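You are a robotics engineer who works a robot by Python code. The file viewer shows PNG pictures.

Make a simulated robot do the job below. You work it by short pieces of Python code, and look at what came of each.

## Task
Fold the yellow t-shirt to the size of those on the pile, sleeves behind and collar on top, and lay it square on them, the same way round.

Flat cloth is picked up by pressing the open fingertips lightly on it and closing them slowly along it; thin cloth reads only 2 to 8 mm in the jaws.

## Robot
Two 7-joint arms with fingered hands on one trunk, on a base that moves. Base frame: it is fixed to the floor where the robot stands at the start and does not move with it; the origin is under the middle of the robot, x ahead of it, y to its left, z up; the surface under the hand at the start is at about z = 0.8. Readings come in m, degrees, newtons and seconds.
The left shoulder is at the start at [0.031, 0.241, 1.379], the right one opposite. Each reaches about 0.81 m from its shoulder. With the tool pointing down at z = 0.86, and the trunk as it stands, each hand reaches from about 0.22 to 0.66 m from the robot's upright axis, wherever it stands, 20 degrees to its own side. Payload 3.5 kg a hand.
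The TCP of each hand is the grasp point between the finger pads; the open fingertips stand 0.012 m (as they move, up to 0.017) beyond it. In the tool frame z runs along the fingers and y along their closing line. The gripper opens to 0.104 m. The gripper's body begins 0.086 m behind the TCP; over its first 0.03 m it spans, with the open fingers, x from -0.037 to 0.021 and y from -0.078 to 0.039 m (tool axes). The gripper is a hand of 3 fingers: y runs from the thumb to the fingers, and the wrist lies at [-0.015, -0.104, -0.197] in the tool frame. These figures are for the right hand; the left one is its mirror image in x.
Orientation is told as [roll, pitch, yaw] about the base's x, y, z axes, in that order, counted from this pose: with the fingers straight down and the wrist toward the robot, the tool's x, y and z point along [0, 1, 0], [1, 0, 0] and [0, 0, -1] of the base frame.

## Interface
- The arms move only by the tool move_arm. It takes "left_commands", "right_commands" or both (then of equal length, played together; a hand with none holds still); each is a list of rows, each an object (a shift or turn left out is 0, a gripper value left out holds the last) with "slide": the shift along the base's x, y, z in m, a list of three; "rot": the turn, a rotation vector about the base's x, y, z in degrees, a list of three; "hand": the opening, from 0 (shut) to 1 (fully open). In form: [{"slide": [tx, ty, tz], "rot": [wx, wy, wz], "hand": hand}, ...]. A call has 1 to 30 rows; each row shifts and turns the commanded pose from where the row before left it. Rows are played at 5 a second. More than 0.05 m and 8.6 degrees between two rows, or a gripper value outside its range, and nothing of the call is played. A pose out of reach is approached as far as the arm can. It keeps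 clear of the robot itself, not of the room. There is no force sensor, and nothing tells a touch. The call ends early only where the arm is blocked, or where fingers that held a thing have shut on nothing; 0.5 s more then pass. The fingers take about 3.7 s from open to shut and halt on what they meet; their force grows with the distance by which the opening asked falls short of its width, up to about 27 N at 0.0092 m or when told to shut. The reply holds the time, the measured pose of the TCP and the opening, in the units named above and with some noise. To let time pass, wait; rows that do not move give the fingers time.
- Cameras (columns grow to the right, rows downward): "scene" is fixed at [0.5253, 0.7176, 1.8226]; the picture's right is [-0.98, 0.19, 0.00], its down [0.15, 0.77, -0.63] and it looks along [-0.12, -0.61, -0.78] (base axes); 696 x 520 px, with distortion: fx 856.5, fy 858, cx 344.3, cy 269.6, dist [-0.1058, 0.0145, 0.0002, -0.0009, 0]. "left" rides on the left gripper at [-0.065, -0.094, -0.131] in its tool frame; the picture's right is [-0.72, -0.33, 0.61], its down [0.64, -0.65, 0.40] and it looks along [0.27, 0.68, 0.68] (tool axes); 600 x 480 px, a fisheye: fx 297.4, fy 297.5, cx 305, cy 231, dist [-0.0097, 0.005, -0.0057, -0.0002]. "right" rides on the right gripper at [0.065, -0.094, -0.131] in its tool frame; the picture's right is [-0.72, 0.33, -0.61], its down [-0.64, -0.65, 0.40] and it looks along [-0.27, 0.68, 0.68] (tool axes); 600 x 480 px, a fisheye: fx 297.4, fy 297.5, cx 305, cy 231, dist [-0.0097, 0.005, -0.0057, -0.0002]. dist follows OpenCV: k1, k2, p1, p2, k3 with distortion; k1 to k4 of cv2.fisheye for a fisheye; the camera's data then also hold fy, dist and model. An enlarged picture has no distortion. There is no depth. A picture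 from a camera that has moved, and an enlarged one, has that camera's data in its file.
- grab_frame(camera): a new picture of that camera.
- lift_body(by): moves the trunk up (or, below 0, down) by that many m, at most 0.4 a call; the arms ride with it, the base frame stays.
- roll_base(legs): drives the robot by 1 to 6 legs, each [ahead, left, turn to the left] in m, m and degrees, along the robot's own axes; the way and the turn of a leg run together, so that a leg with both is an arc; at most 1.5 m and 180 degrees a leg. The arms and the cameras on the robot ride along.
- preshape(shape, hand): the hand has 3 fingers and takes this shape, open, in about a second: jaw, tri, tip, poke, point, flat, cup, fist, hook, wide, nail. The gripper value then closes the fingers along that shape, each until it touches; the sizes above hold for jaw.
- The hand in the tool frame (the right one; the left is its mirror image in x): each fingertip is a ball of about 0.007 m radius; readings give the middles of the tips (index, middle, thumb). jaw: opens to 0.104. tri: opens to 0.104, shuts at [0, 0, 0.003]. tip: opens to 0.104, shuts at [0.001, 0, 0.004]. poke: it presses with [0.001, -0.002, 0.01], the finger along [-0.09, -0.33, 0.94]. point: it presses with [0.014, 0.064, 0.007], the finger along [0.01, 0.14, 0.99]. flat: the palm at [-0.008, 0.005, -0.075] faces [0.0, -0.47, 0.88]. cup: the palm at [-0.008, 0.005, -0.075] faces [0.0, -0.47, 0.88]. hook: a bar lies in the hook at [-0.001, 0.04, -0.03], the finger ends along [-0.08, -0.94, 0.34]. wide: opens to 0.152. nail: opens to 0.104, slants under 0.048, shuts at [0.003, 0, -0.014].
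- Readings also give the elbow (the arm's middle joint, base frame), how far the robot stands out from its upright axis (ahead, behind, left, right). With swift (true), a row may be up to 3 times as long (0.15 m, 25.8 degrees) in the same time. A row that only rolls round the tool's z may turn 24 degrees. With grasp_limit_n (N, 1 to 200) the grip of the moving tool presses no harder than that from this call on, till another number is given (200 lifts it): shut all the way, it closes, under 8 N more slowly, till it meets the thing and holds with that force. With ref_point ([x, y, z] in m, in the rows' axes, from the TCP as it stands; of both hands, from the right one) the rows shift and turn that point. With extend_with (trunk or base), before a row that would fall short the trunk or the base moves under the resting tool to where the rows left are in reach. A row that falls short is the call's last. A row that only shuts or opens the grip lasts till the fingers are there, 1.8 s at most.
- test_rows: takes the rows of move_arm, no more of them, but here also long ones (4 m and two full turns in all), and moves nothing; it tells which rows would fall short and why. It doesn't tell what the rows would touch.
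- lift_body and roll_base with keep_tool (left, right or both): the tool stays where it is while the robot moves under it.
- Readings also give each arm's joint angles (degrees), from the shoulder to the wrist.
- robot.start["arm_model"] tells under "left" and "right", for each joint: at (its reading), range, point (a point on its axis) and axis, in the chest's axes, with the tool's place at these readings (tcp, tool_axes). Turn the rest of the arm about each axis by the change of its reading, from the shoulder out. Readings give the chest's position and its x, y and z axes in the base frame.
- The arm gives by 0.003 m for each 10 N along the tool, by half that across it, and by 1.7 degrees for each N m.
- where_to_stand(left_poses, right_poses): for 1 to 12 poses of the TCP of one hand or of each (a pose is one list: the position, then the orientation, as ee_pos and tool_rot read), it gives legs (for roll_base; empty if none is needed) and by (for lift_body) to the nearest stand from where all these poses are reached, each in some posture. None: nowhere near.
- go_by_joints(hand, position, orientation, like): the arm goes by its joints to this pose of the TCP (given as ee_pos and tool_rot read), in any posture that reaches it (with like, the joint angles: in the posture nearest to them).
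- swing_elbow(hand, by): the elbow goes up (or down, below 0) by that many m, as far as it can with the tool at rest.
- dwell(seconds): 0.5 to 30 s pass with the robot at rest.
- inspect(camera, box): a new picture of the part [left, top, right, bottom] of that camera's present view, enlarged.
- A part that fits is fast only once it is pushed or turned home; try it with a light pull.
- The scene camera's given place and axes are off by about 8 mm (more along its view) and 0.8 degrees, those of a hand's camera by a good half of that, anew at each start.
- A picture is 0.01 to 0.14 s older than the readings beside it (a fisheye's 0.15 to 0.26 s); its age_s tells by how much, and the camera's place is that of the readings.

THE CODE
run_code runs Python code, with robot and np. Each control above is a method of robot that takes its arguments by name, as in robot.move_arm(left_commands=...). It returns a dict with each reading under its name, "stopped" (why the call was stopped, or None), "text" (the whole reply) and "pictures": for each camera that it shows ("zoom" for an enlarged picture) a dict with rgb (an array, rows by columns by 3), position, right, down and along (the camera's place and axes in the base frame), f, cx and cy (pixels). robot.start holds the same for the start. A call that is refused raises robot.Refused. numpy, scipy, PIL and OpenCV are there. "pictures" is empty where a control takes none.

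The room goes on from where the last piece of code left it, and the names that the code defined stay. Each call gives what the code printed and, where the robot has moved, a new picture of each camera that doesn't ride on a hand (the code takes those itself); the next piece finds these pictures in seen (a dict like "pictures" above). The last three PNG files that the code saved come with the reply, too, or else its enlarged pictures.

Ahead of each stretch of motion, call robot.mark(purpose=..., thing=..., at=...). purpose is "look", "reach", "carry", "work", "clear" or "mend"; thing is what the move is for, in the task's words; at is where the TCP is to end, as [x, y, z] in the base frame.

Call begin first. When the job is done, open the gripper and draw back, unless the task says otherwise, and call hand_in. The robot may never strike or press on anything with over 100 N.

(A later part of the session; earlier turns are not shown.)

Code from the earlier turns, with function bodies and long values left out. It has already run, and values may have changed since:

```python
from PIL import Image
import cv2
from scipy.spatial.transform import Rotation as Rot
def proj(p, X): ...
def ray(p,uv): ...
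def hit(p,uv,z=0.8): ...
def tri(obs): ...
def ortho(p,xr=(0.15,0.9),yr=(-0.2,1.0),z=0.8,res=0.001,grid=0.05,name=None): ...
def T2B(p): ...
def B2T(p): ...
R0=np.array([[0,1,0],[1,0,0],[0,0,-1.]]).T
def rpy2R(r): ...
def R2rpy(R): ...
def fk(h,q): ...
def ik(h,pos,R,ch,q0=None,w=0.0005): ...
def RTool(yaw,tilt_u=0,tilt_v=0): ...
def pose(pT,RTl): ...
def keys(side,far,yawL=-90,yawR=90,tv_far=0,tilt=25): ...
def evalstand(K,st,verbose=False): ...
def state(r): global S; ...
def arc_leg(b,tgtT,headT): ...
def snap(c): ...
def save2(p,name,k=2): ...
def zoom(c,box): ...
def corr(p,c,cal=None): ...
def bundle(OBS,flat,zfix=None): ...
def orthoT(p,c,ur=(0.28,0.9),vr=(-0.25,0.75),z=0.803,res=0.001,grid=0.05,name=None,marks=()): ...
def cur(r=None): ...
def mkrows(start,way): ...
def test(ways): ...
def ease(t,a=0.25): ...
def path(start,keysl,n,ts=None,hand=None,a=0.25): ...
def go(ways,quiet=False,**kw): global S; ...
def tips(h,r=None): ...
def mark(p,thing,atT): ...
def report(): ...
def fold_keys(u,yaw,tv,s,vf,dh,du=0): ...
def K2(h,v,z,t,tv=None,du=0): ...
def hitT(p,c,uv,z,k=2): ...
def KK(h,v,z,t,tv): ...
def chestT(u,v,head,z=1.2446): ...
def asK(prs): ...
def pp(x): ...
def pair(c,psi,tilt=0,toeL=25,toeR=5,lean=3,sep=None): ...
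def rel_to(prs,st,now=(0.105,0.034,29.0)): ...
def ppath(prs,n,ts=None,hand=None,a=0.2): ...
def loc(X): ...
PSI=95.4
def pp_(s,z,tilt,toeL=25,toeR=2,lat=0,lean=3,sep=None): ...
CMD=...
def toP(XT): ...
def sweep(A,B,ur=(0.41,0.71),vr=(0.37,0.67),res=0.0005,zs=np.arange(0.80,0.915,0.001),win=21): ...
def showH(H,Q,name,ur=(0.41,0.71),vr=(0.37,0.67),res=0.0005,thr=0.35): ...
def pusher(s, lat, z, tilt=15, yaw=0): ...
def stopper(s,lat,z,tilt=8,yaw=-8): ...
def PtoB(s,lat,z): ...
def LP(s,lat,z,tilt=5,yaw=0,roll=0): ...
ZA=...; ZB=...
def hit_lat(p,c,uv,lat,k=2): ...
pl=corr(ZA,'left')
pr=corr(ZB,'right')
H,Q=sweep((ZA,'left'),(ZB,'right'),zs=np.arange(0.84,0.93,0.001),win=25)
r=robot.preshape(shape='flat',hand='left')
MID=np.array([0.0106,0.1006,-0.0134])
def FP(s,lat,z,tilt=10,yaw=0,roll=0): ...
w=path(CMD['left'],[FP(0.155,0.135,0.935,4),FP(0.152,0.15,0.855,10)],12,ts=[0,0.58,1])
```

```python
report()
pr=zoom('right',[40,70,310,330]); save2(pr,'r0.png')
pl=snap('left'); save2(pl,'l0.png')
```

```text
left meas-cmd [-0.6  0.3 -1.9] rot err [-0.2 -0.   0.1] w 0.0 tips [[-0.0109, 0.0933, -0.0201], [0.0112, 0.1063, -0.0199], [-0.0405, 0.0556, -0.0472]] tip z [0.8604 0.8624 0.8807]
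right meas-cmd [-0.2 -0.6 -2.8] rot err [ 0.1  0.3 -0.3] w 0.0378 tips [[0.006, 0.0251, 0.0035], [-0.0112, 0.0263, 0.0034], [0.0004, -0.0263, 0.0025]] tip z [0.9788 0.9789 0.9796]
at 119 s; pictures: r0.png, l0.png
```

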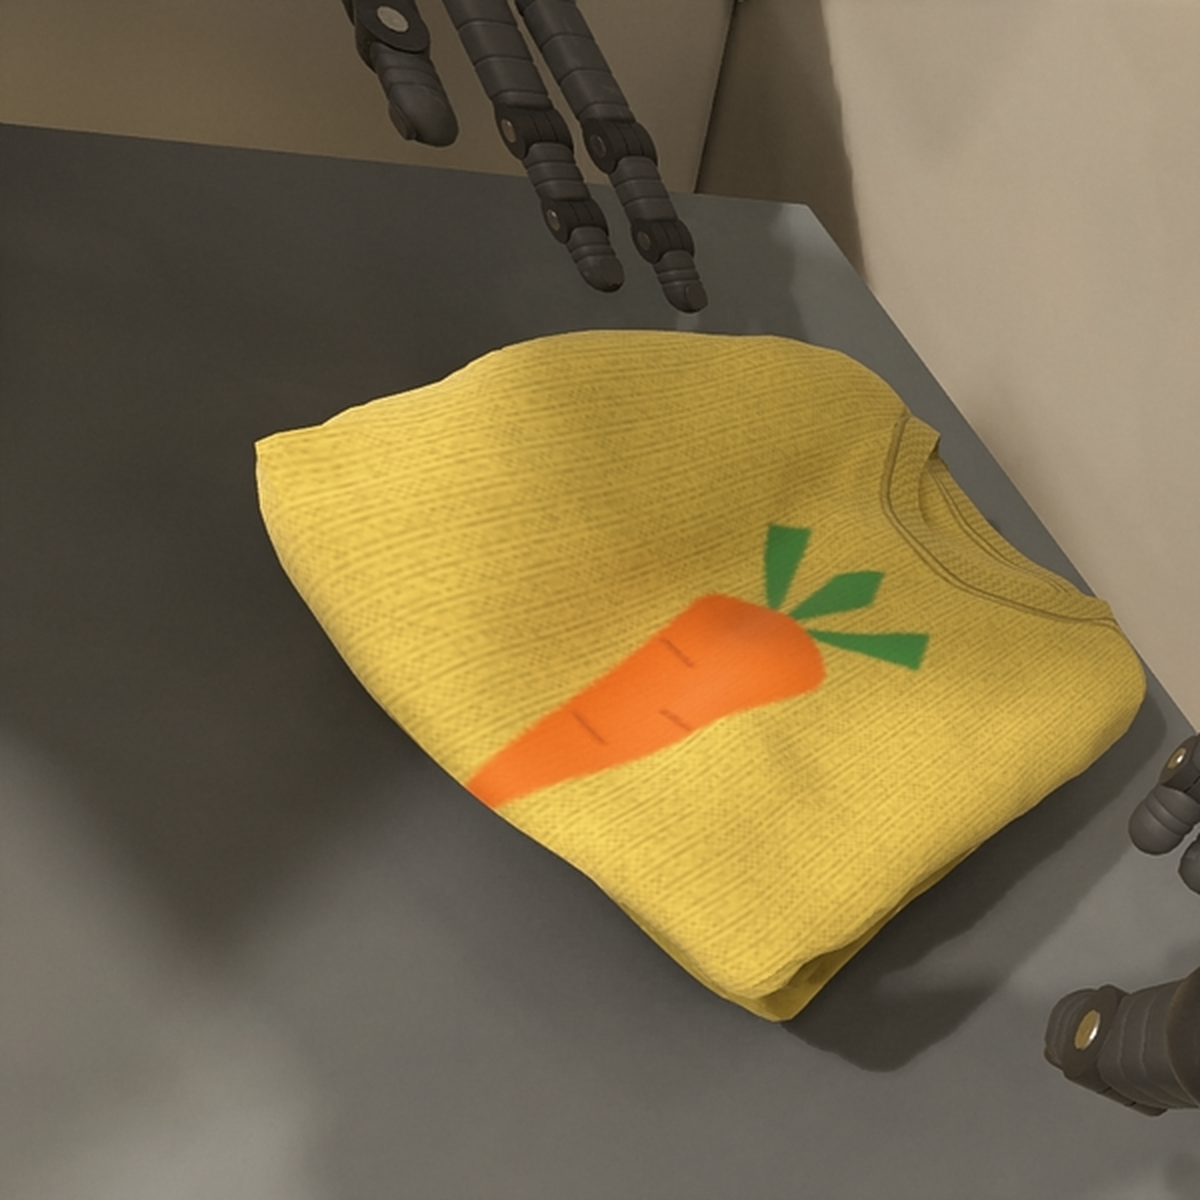

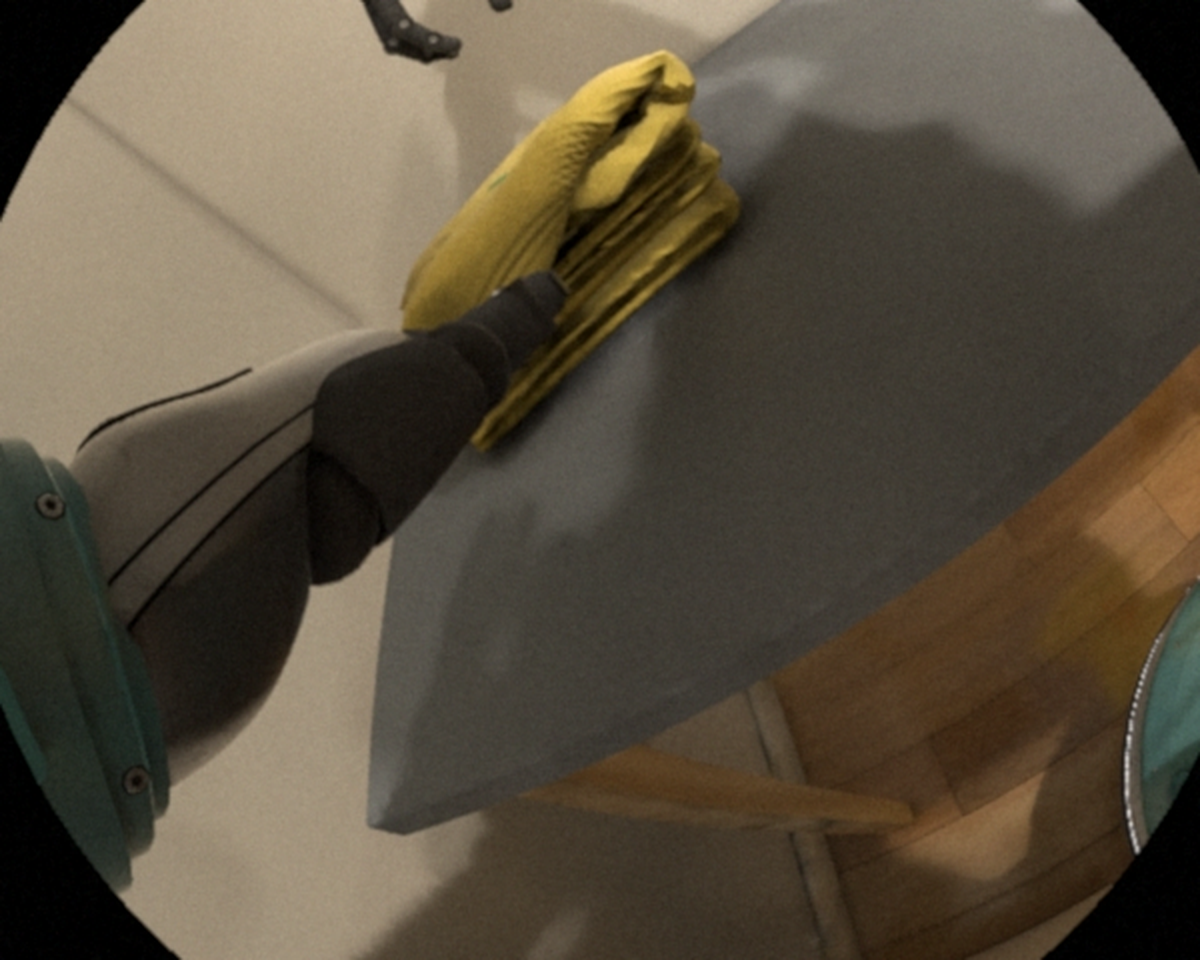

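```python
pz=zoom('left',[180,10,400,240]); save2(pz,'l1.png')
print([toP(t).round(4) for t in tips('left')])
print(CMD['left'][0], FP(0.152,0.15,0.855,10)[0])
```

```text
[array([0.131, 0.159, 0.86 ]), array([0.153, 0.146, 0.862]), array([0.101, 0.201, 0.881])]
[0.32004337 0.53655173 0.82633457] [0.32004337 0.53655173 0.82633457]
at 119 s; pictures: l1.png
```

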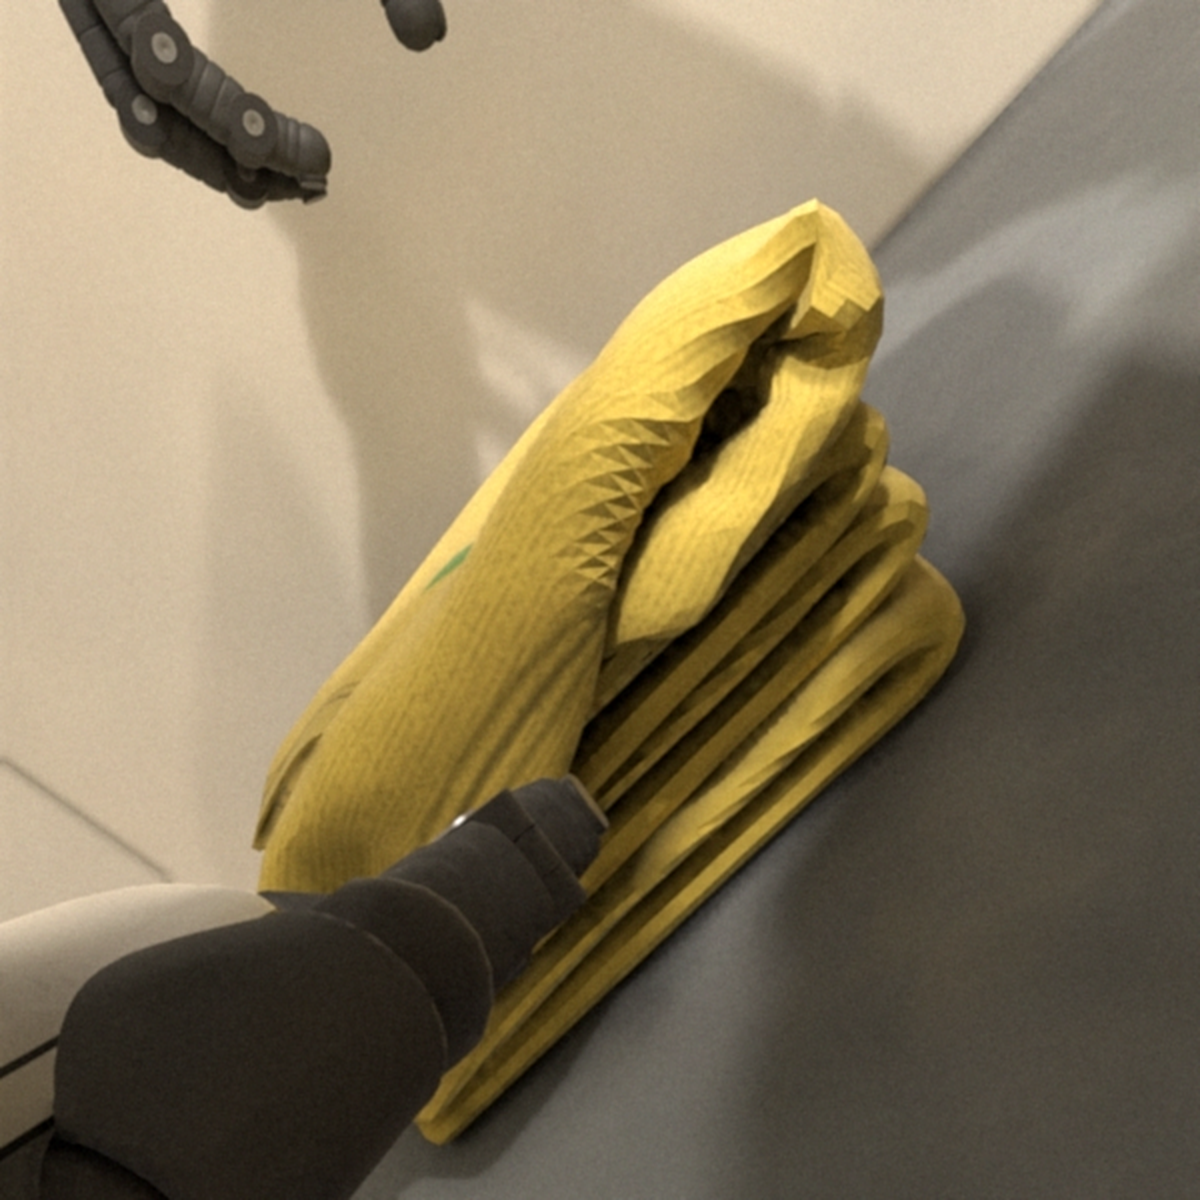

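```python
ks=[FP(0.152,0.127,0.844,10),FP(0.152,0.106,0.847,10),FP(0.152,0.099,0.861,10),FP(0.152,0.074,0.865,10)]
w=path(CMD['left'],ks,12,ts=[0,0.27,0.5,0.72,1],a=0.2)
r=test({'left':w})
```

```text
every row is in reach
left fingertips at the last pose, as now bent (base frame): [[0.401, 0.604, 0.871], [0.408, 0.629, 0.873], [0.368, 0.566, 0.891]]
at 119 s; pictures: scene
```

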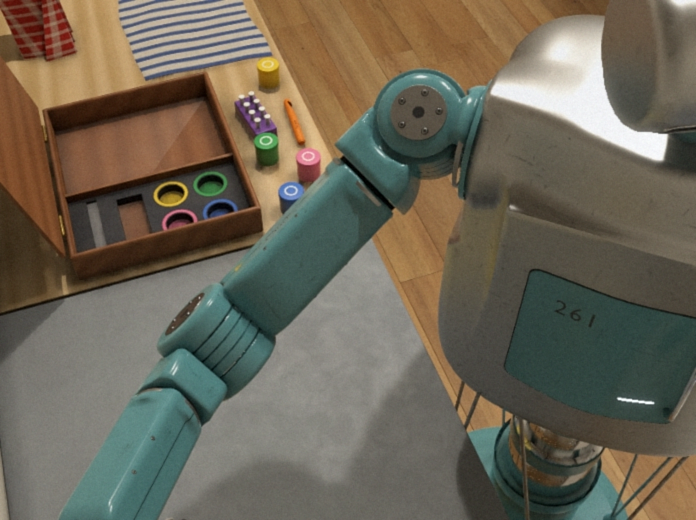

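```python
mark('mend','yellow t-shirt sleeve',w[-1][0])
go({'left':w},quiet=True); report()
print([toP(t) for t in tips('left')])
pr=zoom('right',[40,70,310,330]); save2(pr,'r1.png')
pz=zoom('left',[150,0,450,300]); save2(pz,'l2.png')
```

```text
left meas-cmd [-0.8 -0.7 -1.1] rot err [-0.2 -0.1  0.1] w 0.0 tips [[-0.0109, 0.0933, -0.0201], [0.01, 0.106, -0.02], [-0.0405, 0.0556, -0.0472]] tip z [0.8714 0.8734 0.8916]
right meas-cmd [-0.3 -0.6 -2.6] rot err [ 0.1  0.3 -0.3] w 0.0378 tips [[0.006, 0.0251, 0.0035], [-0.0112, 0.0263, 0.0034], [0.0004, -0.0263, 0.0025]] tip z [0.979  0.9791 0.9798]
[array([0.13 , 0.083, 0.871]), array([0.151, 0.071, 0.873]), array([0.1  , 0.125, 0.892])]
at 123 s; pictures: scene, r1.png, l2.png
```

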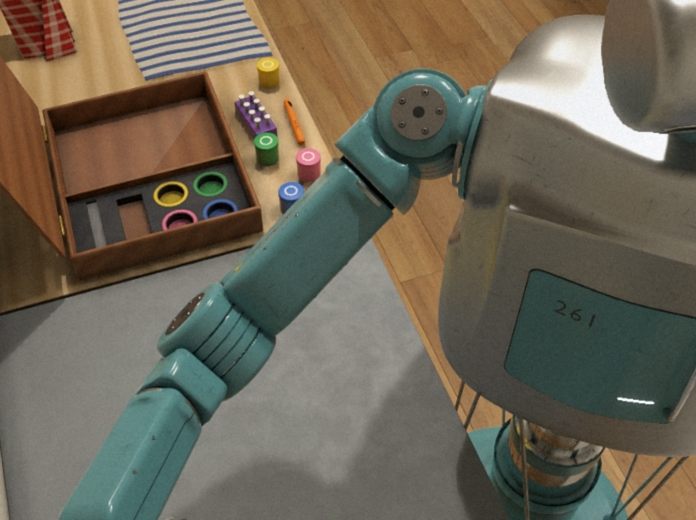

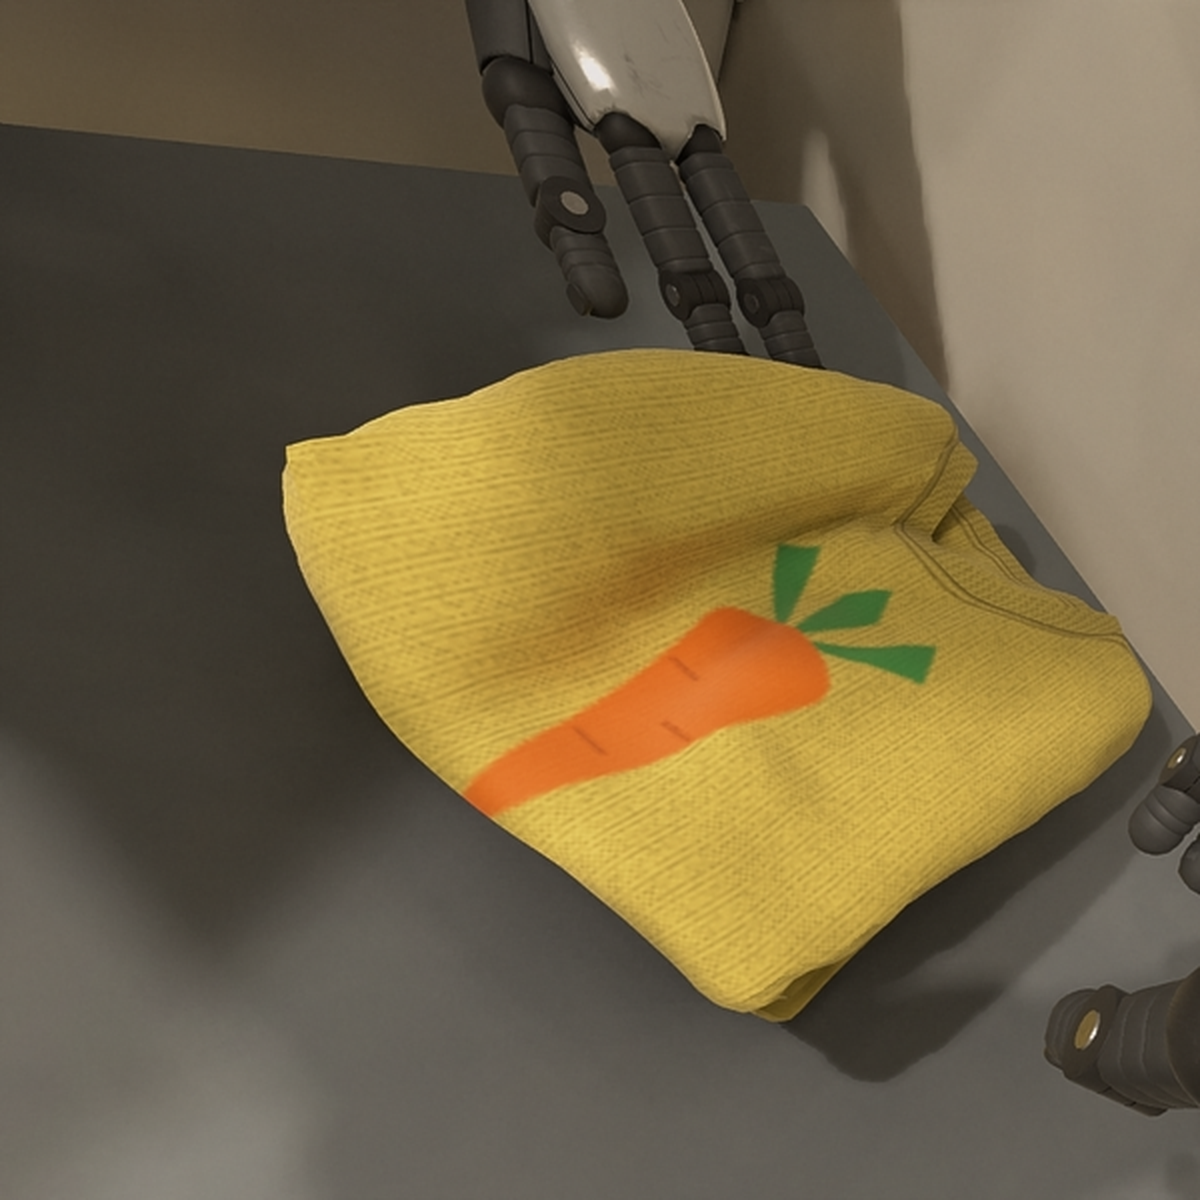

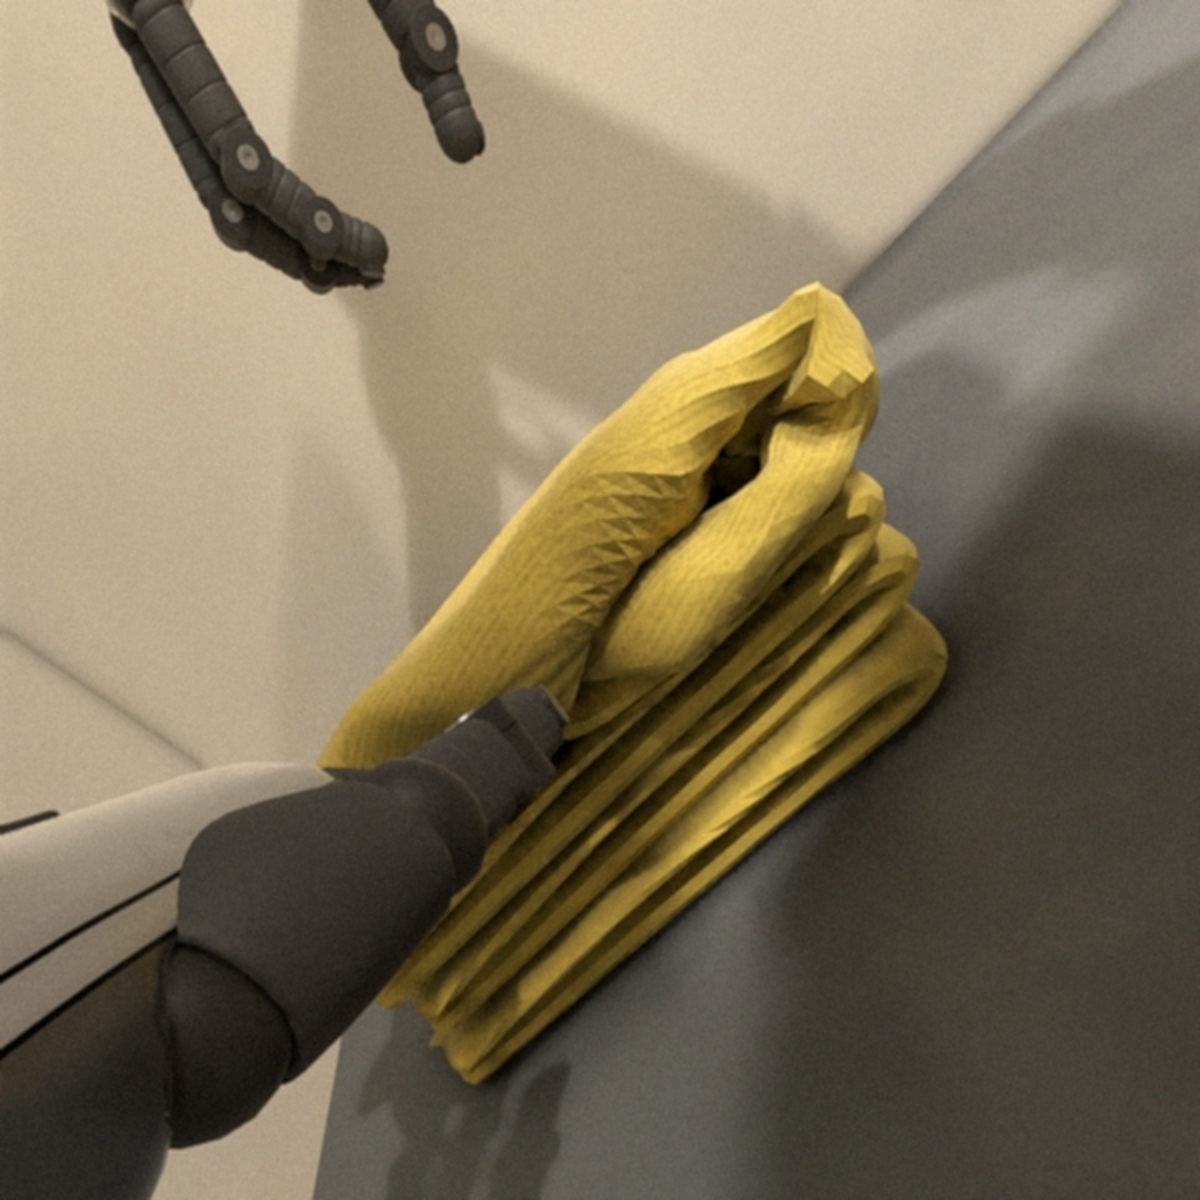

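```python
w=path(CMD['left'],[FP(0.152,0.11,0.867,10),FP(0.152,0.15,0.885,10)],8,a=0.25)
mark('clear','yellow t-shirt',w[-1][0])
go({'left':w},quiet=True)
print([toP(t) for t in tips('left')])
pr=zoom('right',[40,70,310,330]); save2(pr,'r2.png')
pz=zoom('left',[150,0,450,300]); save2(pz,'l3.png')
```

```text
[array([0.131, 0.16 , 0.892]), array([0.151, 0.146, 0.892]), array([0.101, 0.201, 0.911])]
at 125 s; pictures: scene, r2.png, l3.png
```

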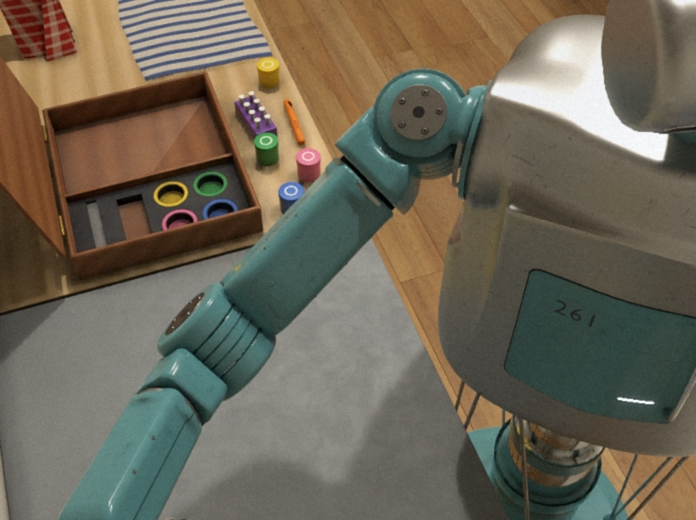

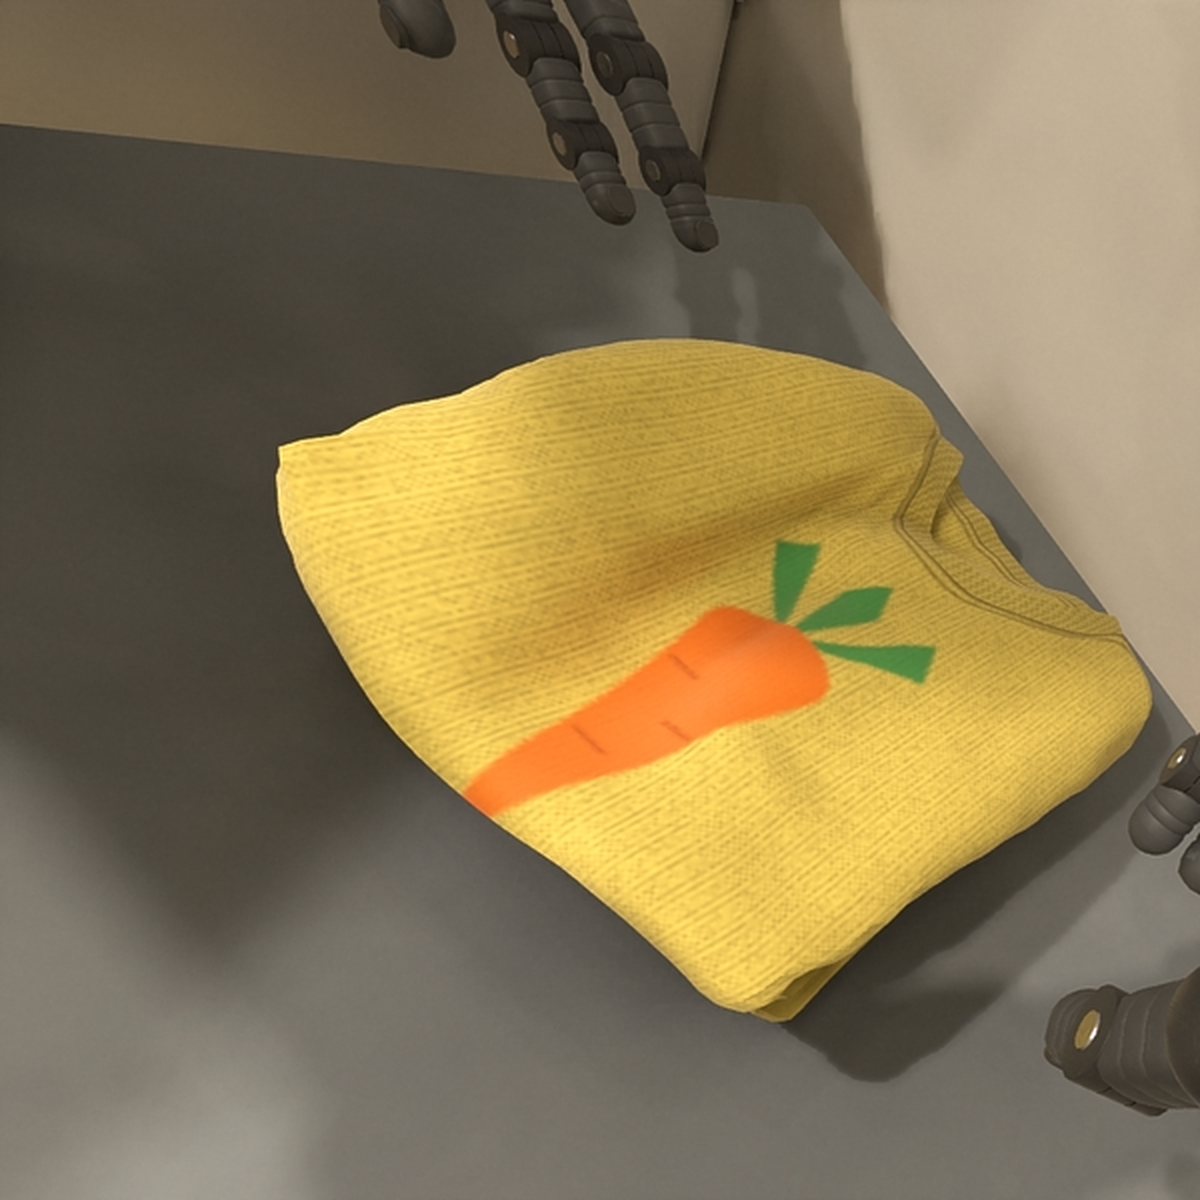

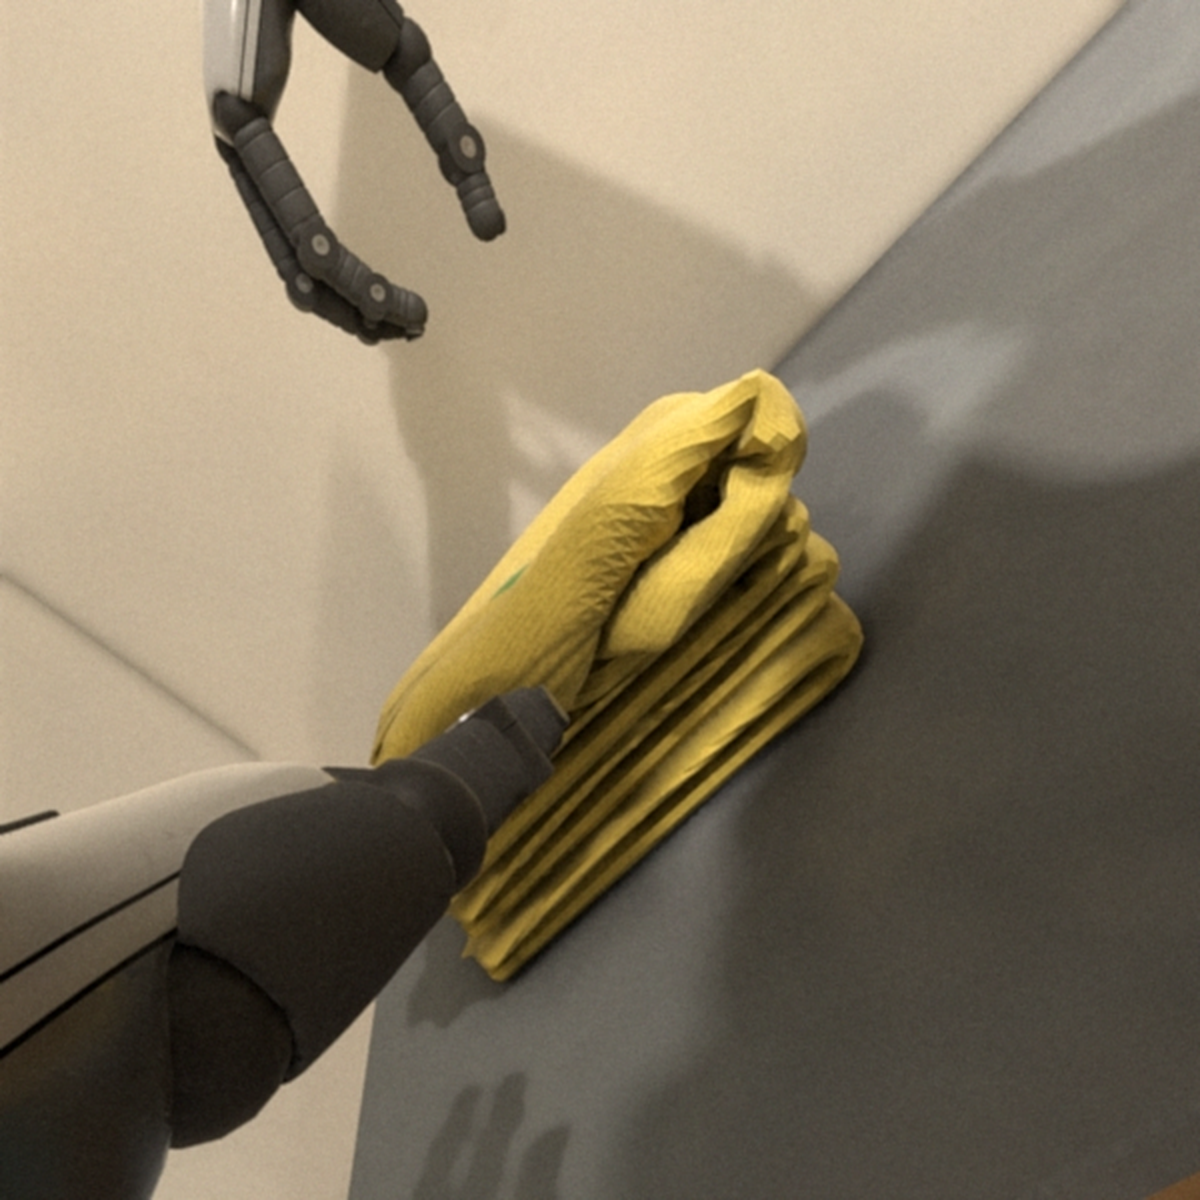

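```python
for uv in [(280,448),(440,395),(540,358),(680,338),(800,355),(900,392),(935,428)]:
    print(uv,[tuple(hit_lat(pr,'right',uv,l)) for l in (0.04,0.06,0.08)])
print()
for uv in [(755,370),(690,400),(600,480),(530,565),(440,650),(380,740)]:
    print(uv,[tuple(hit_lat(pz,'left',uv,l)) for l in (0.04,0.06,0.08)])
print(toP(B2T(np.array(pr['position']))),toP(B2T(np.array(pz['position']))))
```

```text
(280, 448) [(np.float64(-0.021), np.float64(0.04), np.float64(0.954)), (np.float64(-0.013), np.float64(0.06), np.float64(0.928)), (np.float64(-0.005), np.float64(0.08), np.float64(0.901))]
(440, 395) [(np.float64(0.003), np.float64(0.04), np.float64(0.961)), (np.float64(0.015), np.float64(0.06), np.float64(0.936)), (np.float64(0.027), np.float64(0.08), np.float64(0.91))]
(540, 358) [(np.float64(0.02), np.float64(0.04), np.float64(0.967)), (np.float64(0.035), np.float64(0.06), np.float64(0.943)), (np.float64(0.05), np.float64(0.08), np.float64(0.918))]
(680, 338) [(np.float64(0.05), np.float64(0.04), np.float64(0.968)), (np.float64(0.069), np.float64(0.06), np.float64(0.943)), (np.float64(0.089), np.float64(0.08), np.float64(0.919))]
(800, 355) [(np.float64(0.086), np.float64(0.04), np.float64(0.956)), (np.float64(0.112), np.float64(0.06), np.float64(0.93)), (np.float64(0.137), np.float64(0.08), np.float64(0.904))]
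(900, 392) [(np.float64(0.135), np.float64(0.04), np.float64(0.931)), (np.float64(0.169), np.float64(0.06), np.float64(0.901)), (np.float64(0.202), np.float64(0.08), np.float64(0.871))]
(935, 428) [(np.float64(0.166), np.float64(0.04), np.float64(0.905)), (np.float64(0.205), np.float64(0.06), np.float64(0.87)), (np.float64(0.244), np.float64(0.08), np.float64(0.836))]

(755, 370) [(np.float64(-0.01), np.float64(0.04), np.float64(0.886)), (np.float64(-0.005), np.float64(0.06), np.float64(0.891)), (np.float64(-0.0), np.float64(0.08), np.float64(0.896))]
(690, 400) [(np.float64(0.012), np.float64(0.04), np.float64(0.895)), (np.float64(0.016), np.float64(0.06), np.float64(0.899)), (np.float64(0.019), np.float64(0.08), np.float64(0.904))]
(600, 480) [(np.float64(0.051), np.float64(0.04), np.float64(0.899)), (np.float64(0.052), np.float64(0.06), np.float64(0.903)), (np.float64(0.053), np.float64(0.08), np.float64(0.907))]
(530, 565) [(np.float64(0.088), np.float64(0.04), np.float64(0.898)), (np.float64(0.087), np.float64(0.06), np.float64(0.902)), (np.float64(0.086), np.float64(0.08), np.float64(0.906))]
(440, 650) [(np.float64(0.133), np.float64(0.04), np.float64(0.901)), (np.float64(0.129), np.float64(0.06), np.float64(0.905)), (np.float64(0.126), np.float64(0.08), np.float64(0.909))]
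(380, 740) [(np.float64(0.176), np.float64(0.04), np.float64(0.895)), (np.float64(0.169), np.float64(0.06), np.float64(0.899)), (np.float64(0.163), np.float64(0.08), np.float64(0.904))]
[-0.076 -0.081  1.114] [0.077 0.363 0.968]
at 125 s; pictures: none, as the robot has not moved
```

```python
w=path(CMD['left'],[FP(0.15,0.135,0.92,10),FP(0.14,0.085,0.945,8)],7,a=0.3)
mark('reach','yellow t-shirt',w[-1][0])
go({'left':w},quiet=True)
print([toP(t) for t in tips('left')])
pr=zoom('right',[40,70,310,330]); save2(pr,'r3.png')
pl3=snap('left'); save2(pl3,'l4.png')
pz3=zoom('left',[200,60,460,320]); save2(pz3,'l5.png')
```

```text
[array([0.119, 0.094, 0.95 ]), array([0.139, 0.08 , 0.952]), array([0.089, 0.135, 0.973])]
at 127 s; pictures: scene, r3.png, l4.png, l5.png
```

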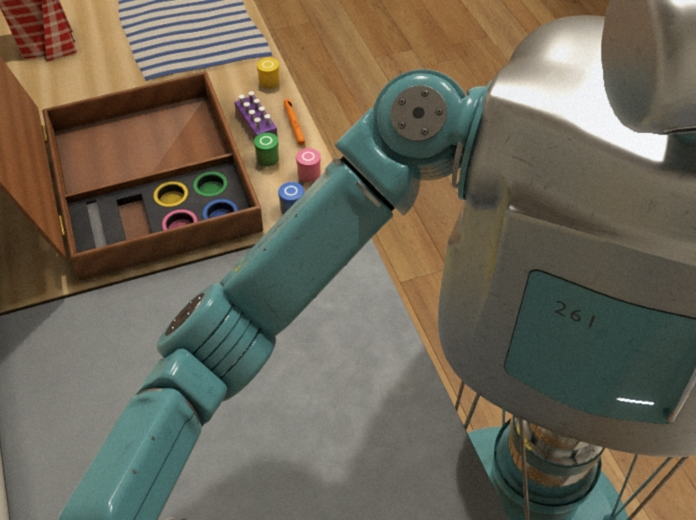

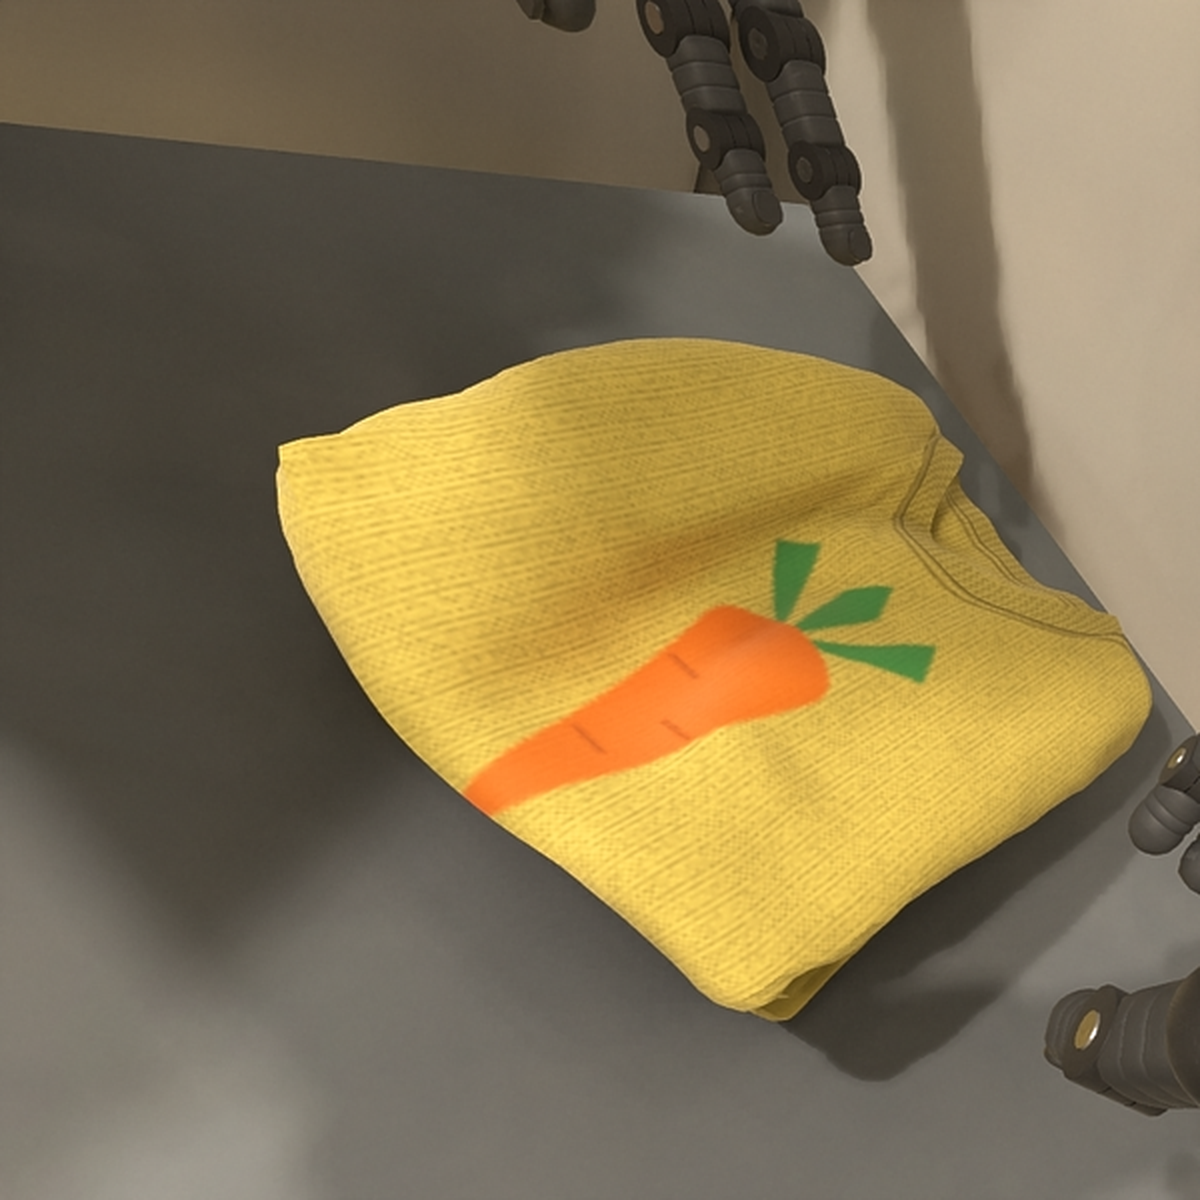

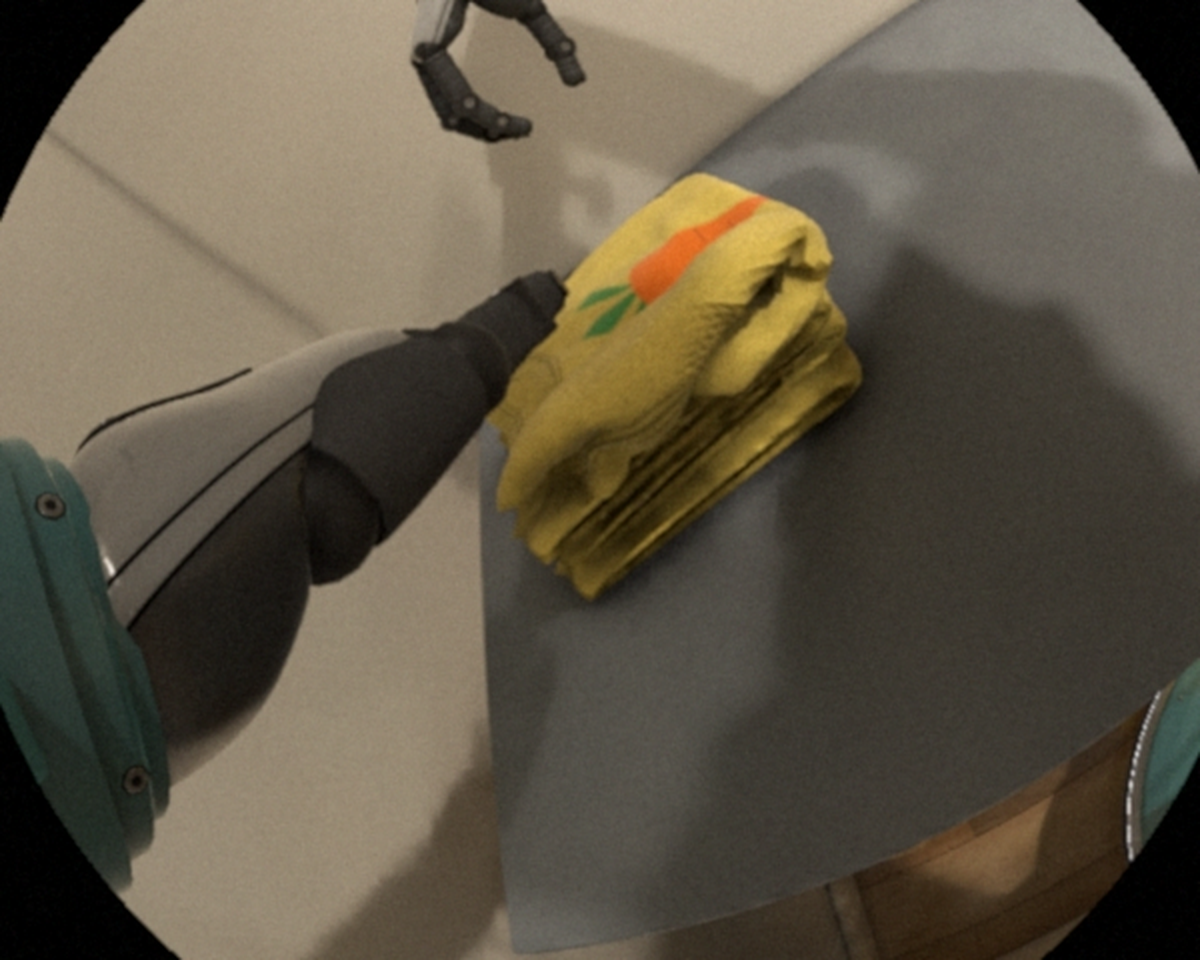

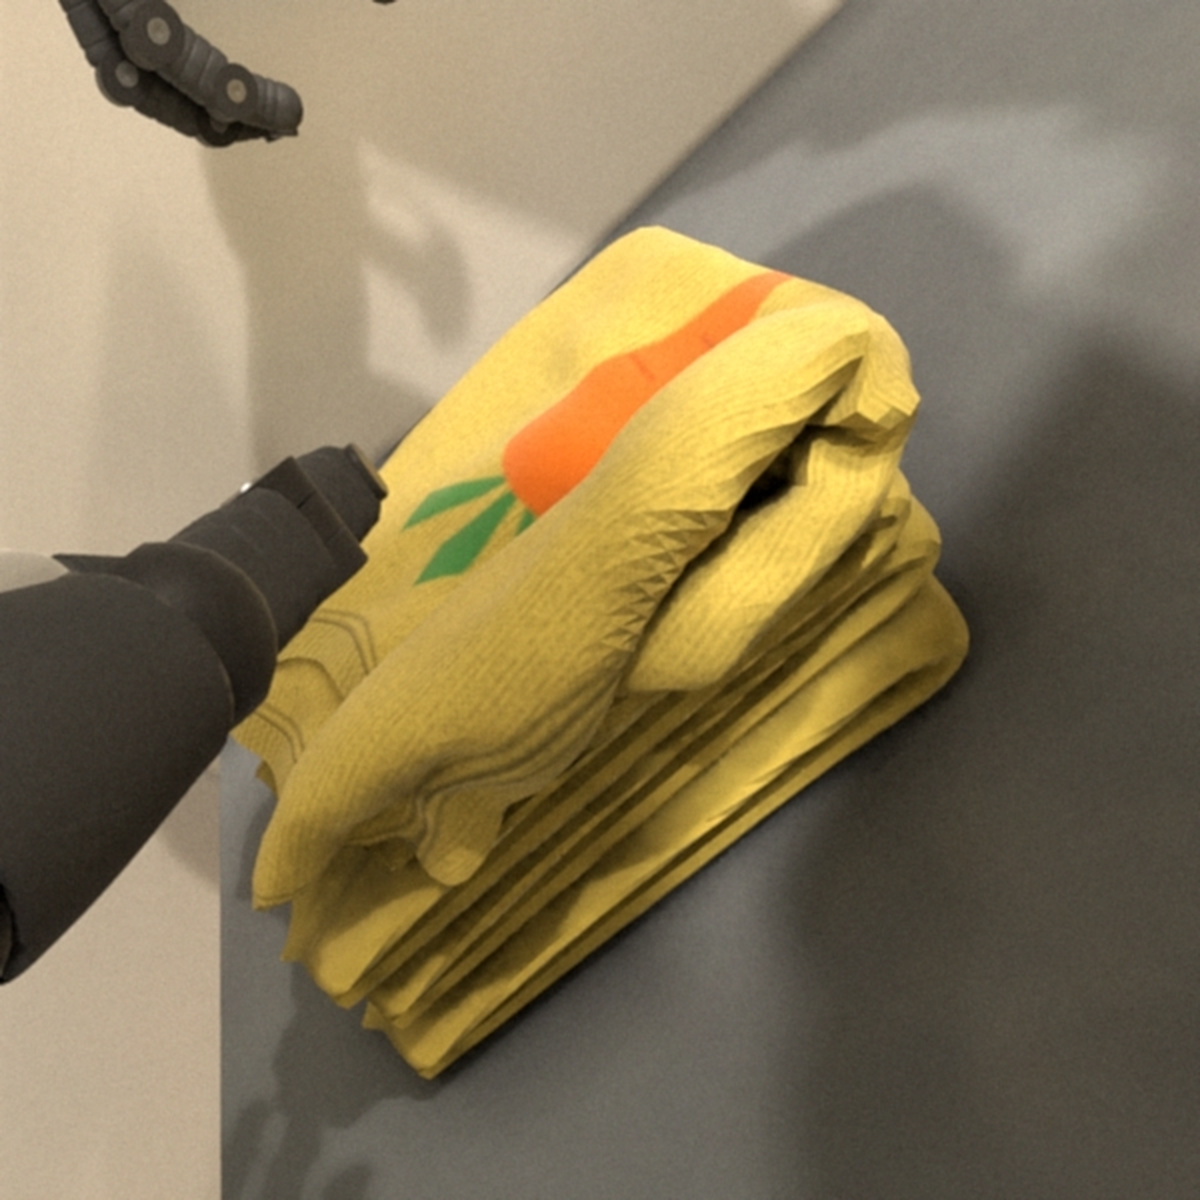

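```python
def T3(obs):
    X,e=tri([(corr(p,c),np.array(uv)/2) for p,c,uv in obs]); return toP(B2T(X)),np.round(np.array(e)*1000,1)
print('near fold corner',T3([(pr,'right',(280,447)),(pz3,'left',(868,331)),(pz,'left',(757,372))]))
print('leaf far',T3([(pr,'right',(923,684)),(pz3,'left',(403,529))]),T3([(pr,'right',(935,647)),(pz3,'left',(403,529))]))
print('leaf mid',T3([(pr,'right',(892,588)),(pz3,'left',(415,584))]))
print('near collar tip',T3([(pr,'right',(963,457)),(pz3,'left',(255,908))]),T3([(pr,'right',(936,430)),(pz3,'left',(255,908))]))
for nm,uv in [('skirt',(450,884)),('skirt2',(500,825)),('roll',(700,690)),('pile corner',(345,1005)),('fold corner',(920,402))]:
    print(nm,[toP(hitT(pz3,'left',uv,z)) for z in (0.853,0.862,0.87,0.88)])
print('ridge sil')
for uv in [(800,305),(700,365),(620,430),(530,525),(440,605),(370,680),(300,770)]:
    print(uv,[hit_lat(pz3,'left',uv,l) for l in (0.04,0.055,0.07)])
print('far edge')
for uv in [(735,1010),(800,975),(900,910),(1000,840),(1100,775),(1150,700)]:
    print(uv,[toP(hitT(pr,'right',uv,z)) for z in (0.865,0.875,0.885)])
print('fold edge')
for uv in [(285,540),(350,670),(470,800),(600,890),(700,990)]:
    print(uv,[toP(hitT(pr,'right',uv,z)) for z in (0.865,0.875,0.885)])
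```

```text
near fold corner (array([-0.001,  0.084,  0.896]), array([2.2, 1. , 1.2]))
leaf far (array([ 0.109, -0.036,  0.88 ]), array([6.4, 6.4])) (array([ 0.112, -0.028,  0.887]), array([1., 1.]))
leaf mid (array([ 0.117, -0.001,  0.884]), array([0.9, 0.9]))
near collar tip (array([0.212, 0.045, 0.867]), array([1.3, 1.3])) (array([0.204, 0.058, 0.874]), array([2.6, 2.6]))
skirt [array([0.157, 0.078, 0.853]), array([0.152, 0.089, 0.862]), array([0.148, 0.098, 0.87 ]), array([0.142, 0.111, 0.88 ])]
skirt2 [array([0.137, 0.072, 0.853]), array([0.133, 0.084, 0.862]), array([0.129, 0.094, 0.87 ]), array([0.125, 0.106, 0.88 ])]
roll [array([0.074, 0.084, 0.853]), array([0.073, 0.095, 0.862]), array([0.072, 0.104, 0.87 ]), array([0.072, 0.116, 0.88 ])]
pile corner [array([0.2  , 0.087, 0.853]), array([0.193, 0.098, 0.862]), array([0.186, 0.107, 0.87 ]), array([0.179, 0.119, 0.88 ])]
fold corner [array([-0.009,  0.055,  0.853]), array([-0.006,  0.067,  0.862]), array([-0.003,  0.078,  0.87 ]), array([0.001, 0.092, 0.88 ])]
ridge sil
(800, 305) [array([-0.002,  0.04 ,  0.887]), array([0.002, 0.055, 0.895]), array([0.005, 0.07 , 0.904])]
(700, 365) [array([0.024, 0.04 , 0.894]), array([0.026, 0.055, 0.902]), array([0.028, 0.07 , 0.91 ])]
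(620, 430) [array([0.047, 0.04 , 0.896]), array([0.048, 0.055, 0.904]), array([0.049, 0.07 , 0.912])]
(530, 525) [array([0.079, 0.04 , 0.894]), array([0.078, 0.055, 0.902]), array([0.077, 0.07 , 0.91 ])]
(440, 605) [array([0.11 , 0.04 , 0.895]), array([0.107, 0.055, 0.903]), array([0.104, 0.07 , 0.911])]
(370, 680) [array([0.137, 0.04 , 0.894]), array([0.133, 0.055, 0.902]), array([0.128, 0.07 , 0.91 ])]
(300, 770) [array([0.171, 0.04 , 0.889]), array([0.164, 0.055, 0.897]), array([0.158, 0.07 , 0.905])]
far edge
(735, 1010) [array([-0.009, -0.082,  0.865]), array([-0.011, -0.082,  0.875]), array([-0.014, -0.082,  0.885])]
(800, 975) [array([ 0.009, -0.086,  0.865]), array([ 0.006, -0.086,  0.875]), array([ 0.003, -0.086,  0.885])]
(900, 910) [array([ 0.045, -0.091,  0.865]), array([ 0.04 , -0.091,  0.875]), array([ 0.036, -0.091,  0.885])]
(1000, 840) [array([ 0.091, -0.096,  0.865]), array([ 0.085, -0.096,  0.875]), array([ 0.078, -0.095,  0.885])]
(1100, 775) [array([ 0.15 , -0.104,  0.865]), array([ 0.141, -0.104,  0.875]), array([ 0.132, -0.103,  0.885])]
(1150, 700) [array([ 0.205, -0.095,  0.865]), array([ 0.194, -0.094,  0.875]), array([ 0.183, -0.094,  0.885])]
fold edge
(285, 540) [array([-0.007,  0.082,  0.865]), array([-0.01 ,  0.076,  0.875]), array([-0.012,  0.069,  0.885])]
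(350, 670) [array([-0.017,  0.045,  0.865]), array([-0.019,  0.04 ,  0.875]), array([-0.022,  0.035,  0.885])]
(470, 800) [array([-0.018,  0.002,  0.865]), array([-0.021, -0.001,  0.875]), array([-0.023, -0.004,  0.885])]
(600, 890) [array([-0.012, -0.034,  0.865]), array([-0.014, -0.036,  0.875]), array([-0.017, -0.038,  0.885])]
(700, 990) [array([-0.012, -0.072,  0.865]), array([-0.014, -0.072,  0.875]), array([-0.016, -0.073,  0.885])]
at 127 s; pictures: none, as the robot has not moved
```

```python
w=path(CMD['left'],[FP(0.105,0.071,0.912,12),FP(0.098,0.064,0.883,14)],8,ts=[0,0.55,1],a=0.25)
test({'left':w})
mark('work','yellow t-shirt',w[-1][0])
go({'left':w},quiet=True); report()
print([toP(t) for t in tips('left')])
pr=zoom('right',[40,70,310,330]); save2(pr,'r3.png')
pz4=zoom('left',[150,0,450,300]); save2(pz4,'l5.png')
```

```text
every row is in reach
left fingertips at the last pose, as now bent (base frame): [[0.423, 0.554, 0.888], [0.431, 0.578, 0.891], [0.389, 0.515, 0.905]]
left meas-cmd [-0.7 -0.1 -1.4] rot err [ 0.2 -0.1  0.1] w 0.0 tips [[-0.0119, 0.0942, -0.0225], [0.0094, 0.107, -0.0196], [-0.0405, 0.0556, -0.0472]] tip z [0.891  0.8914 0.9055]
right meas-cmd [-0.2 -0.6 -2.6] rot err [ 0.1  0.3 -0.3] w 0.0378 tips [[0.006, 0.0251, 0.0035], [-0.0112, 0.0263, 0.0034], [0.0004, -0.0263, 0.0025]] tip z [0.979  0.9791 0.9798]
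[array([0.076, 0.073, 0.891]), array([0.097, 0.06 , 0.891]), array([0.047, 0.117, 0.905])]
at 129 s; pictures: scene, r3.png, l5.png
```

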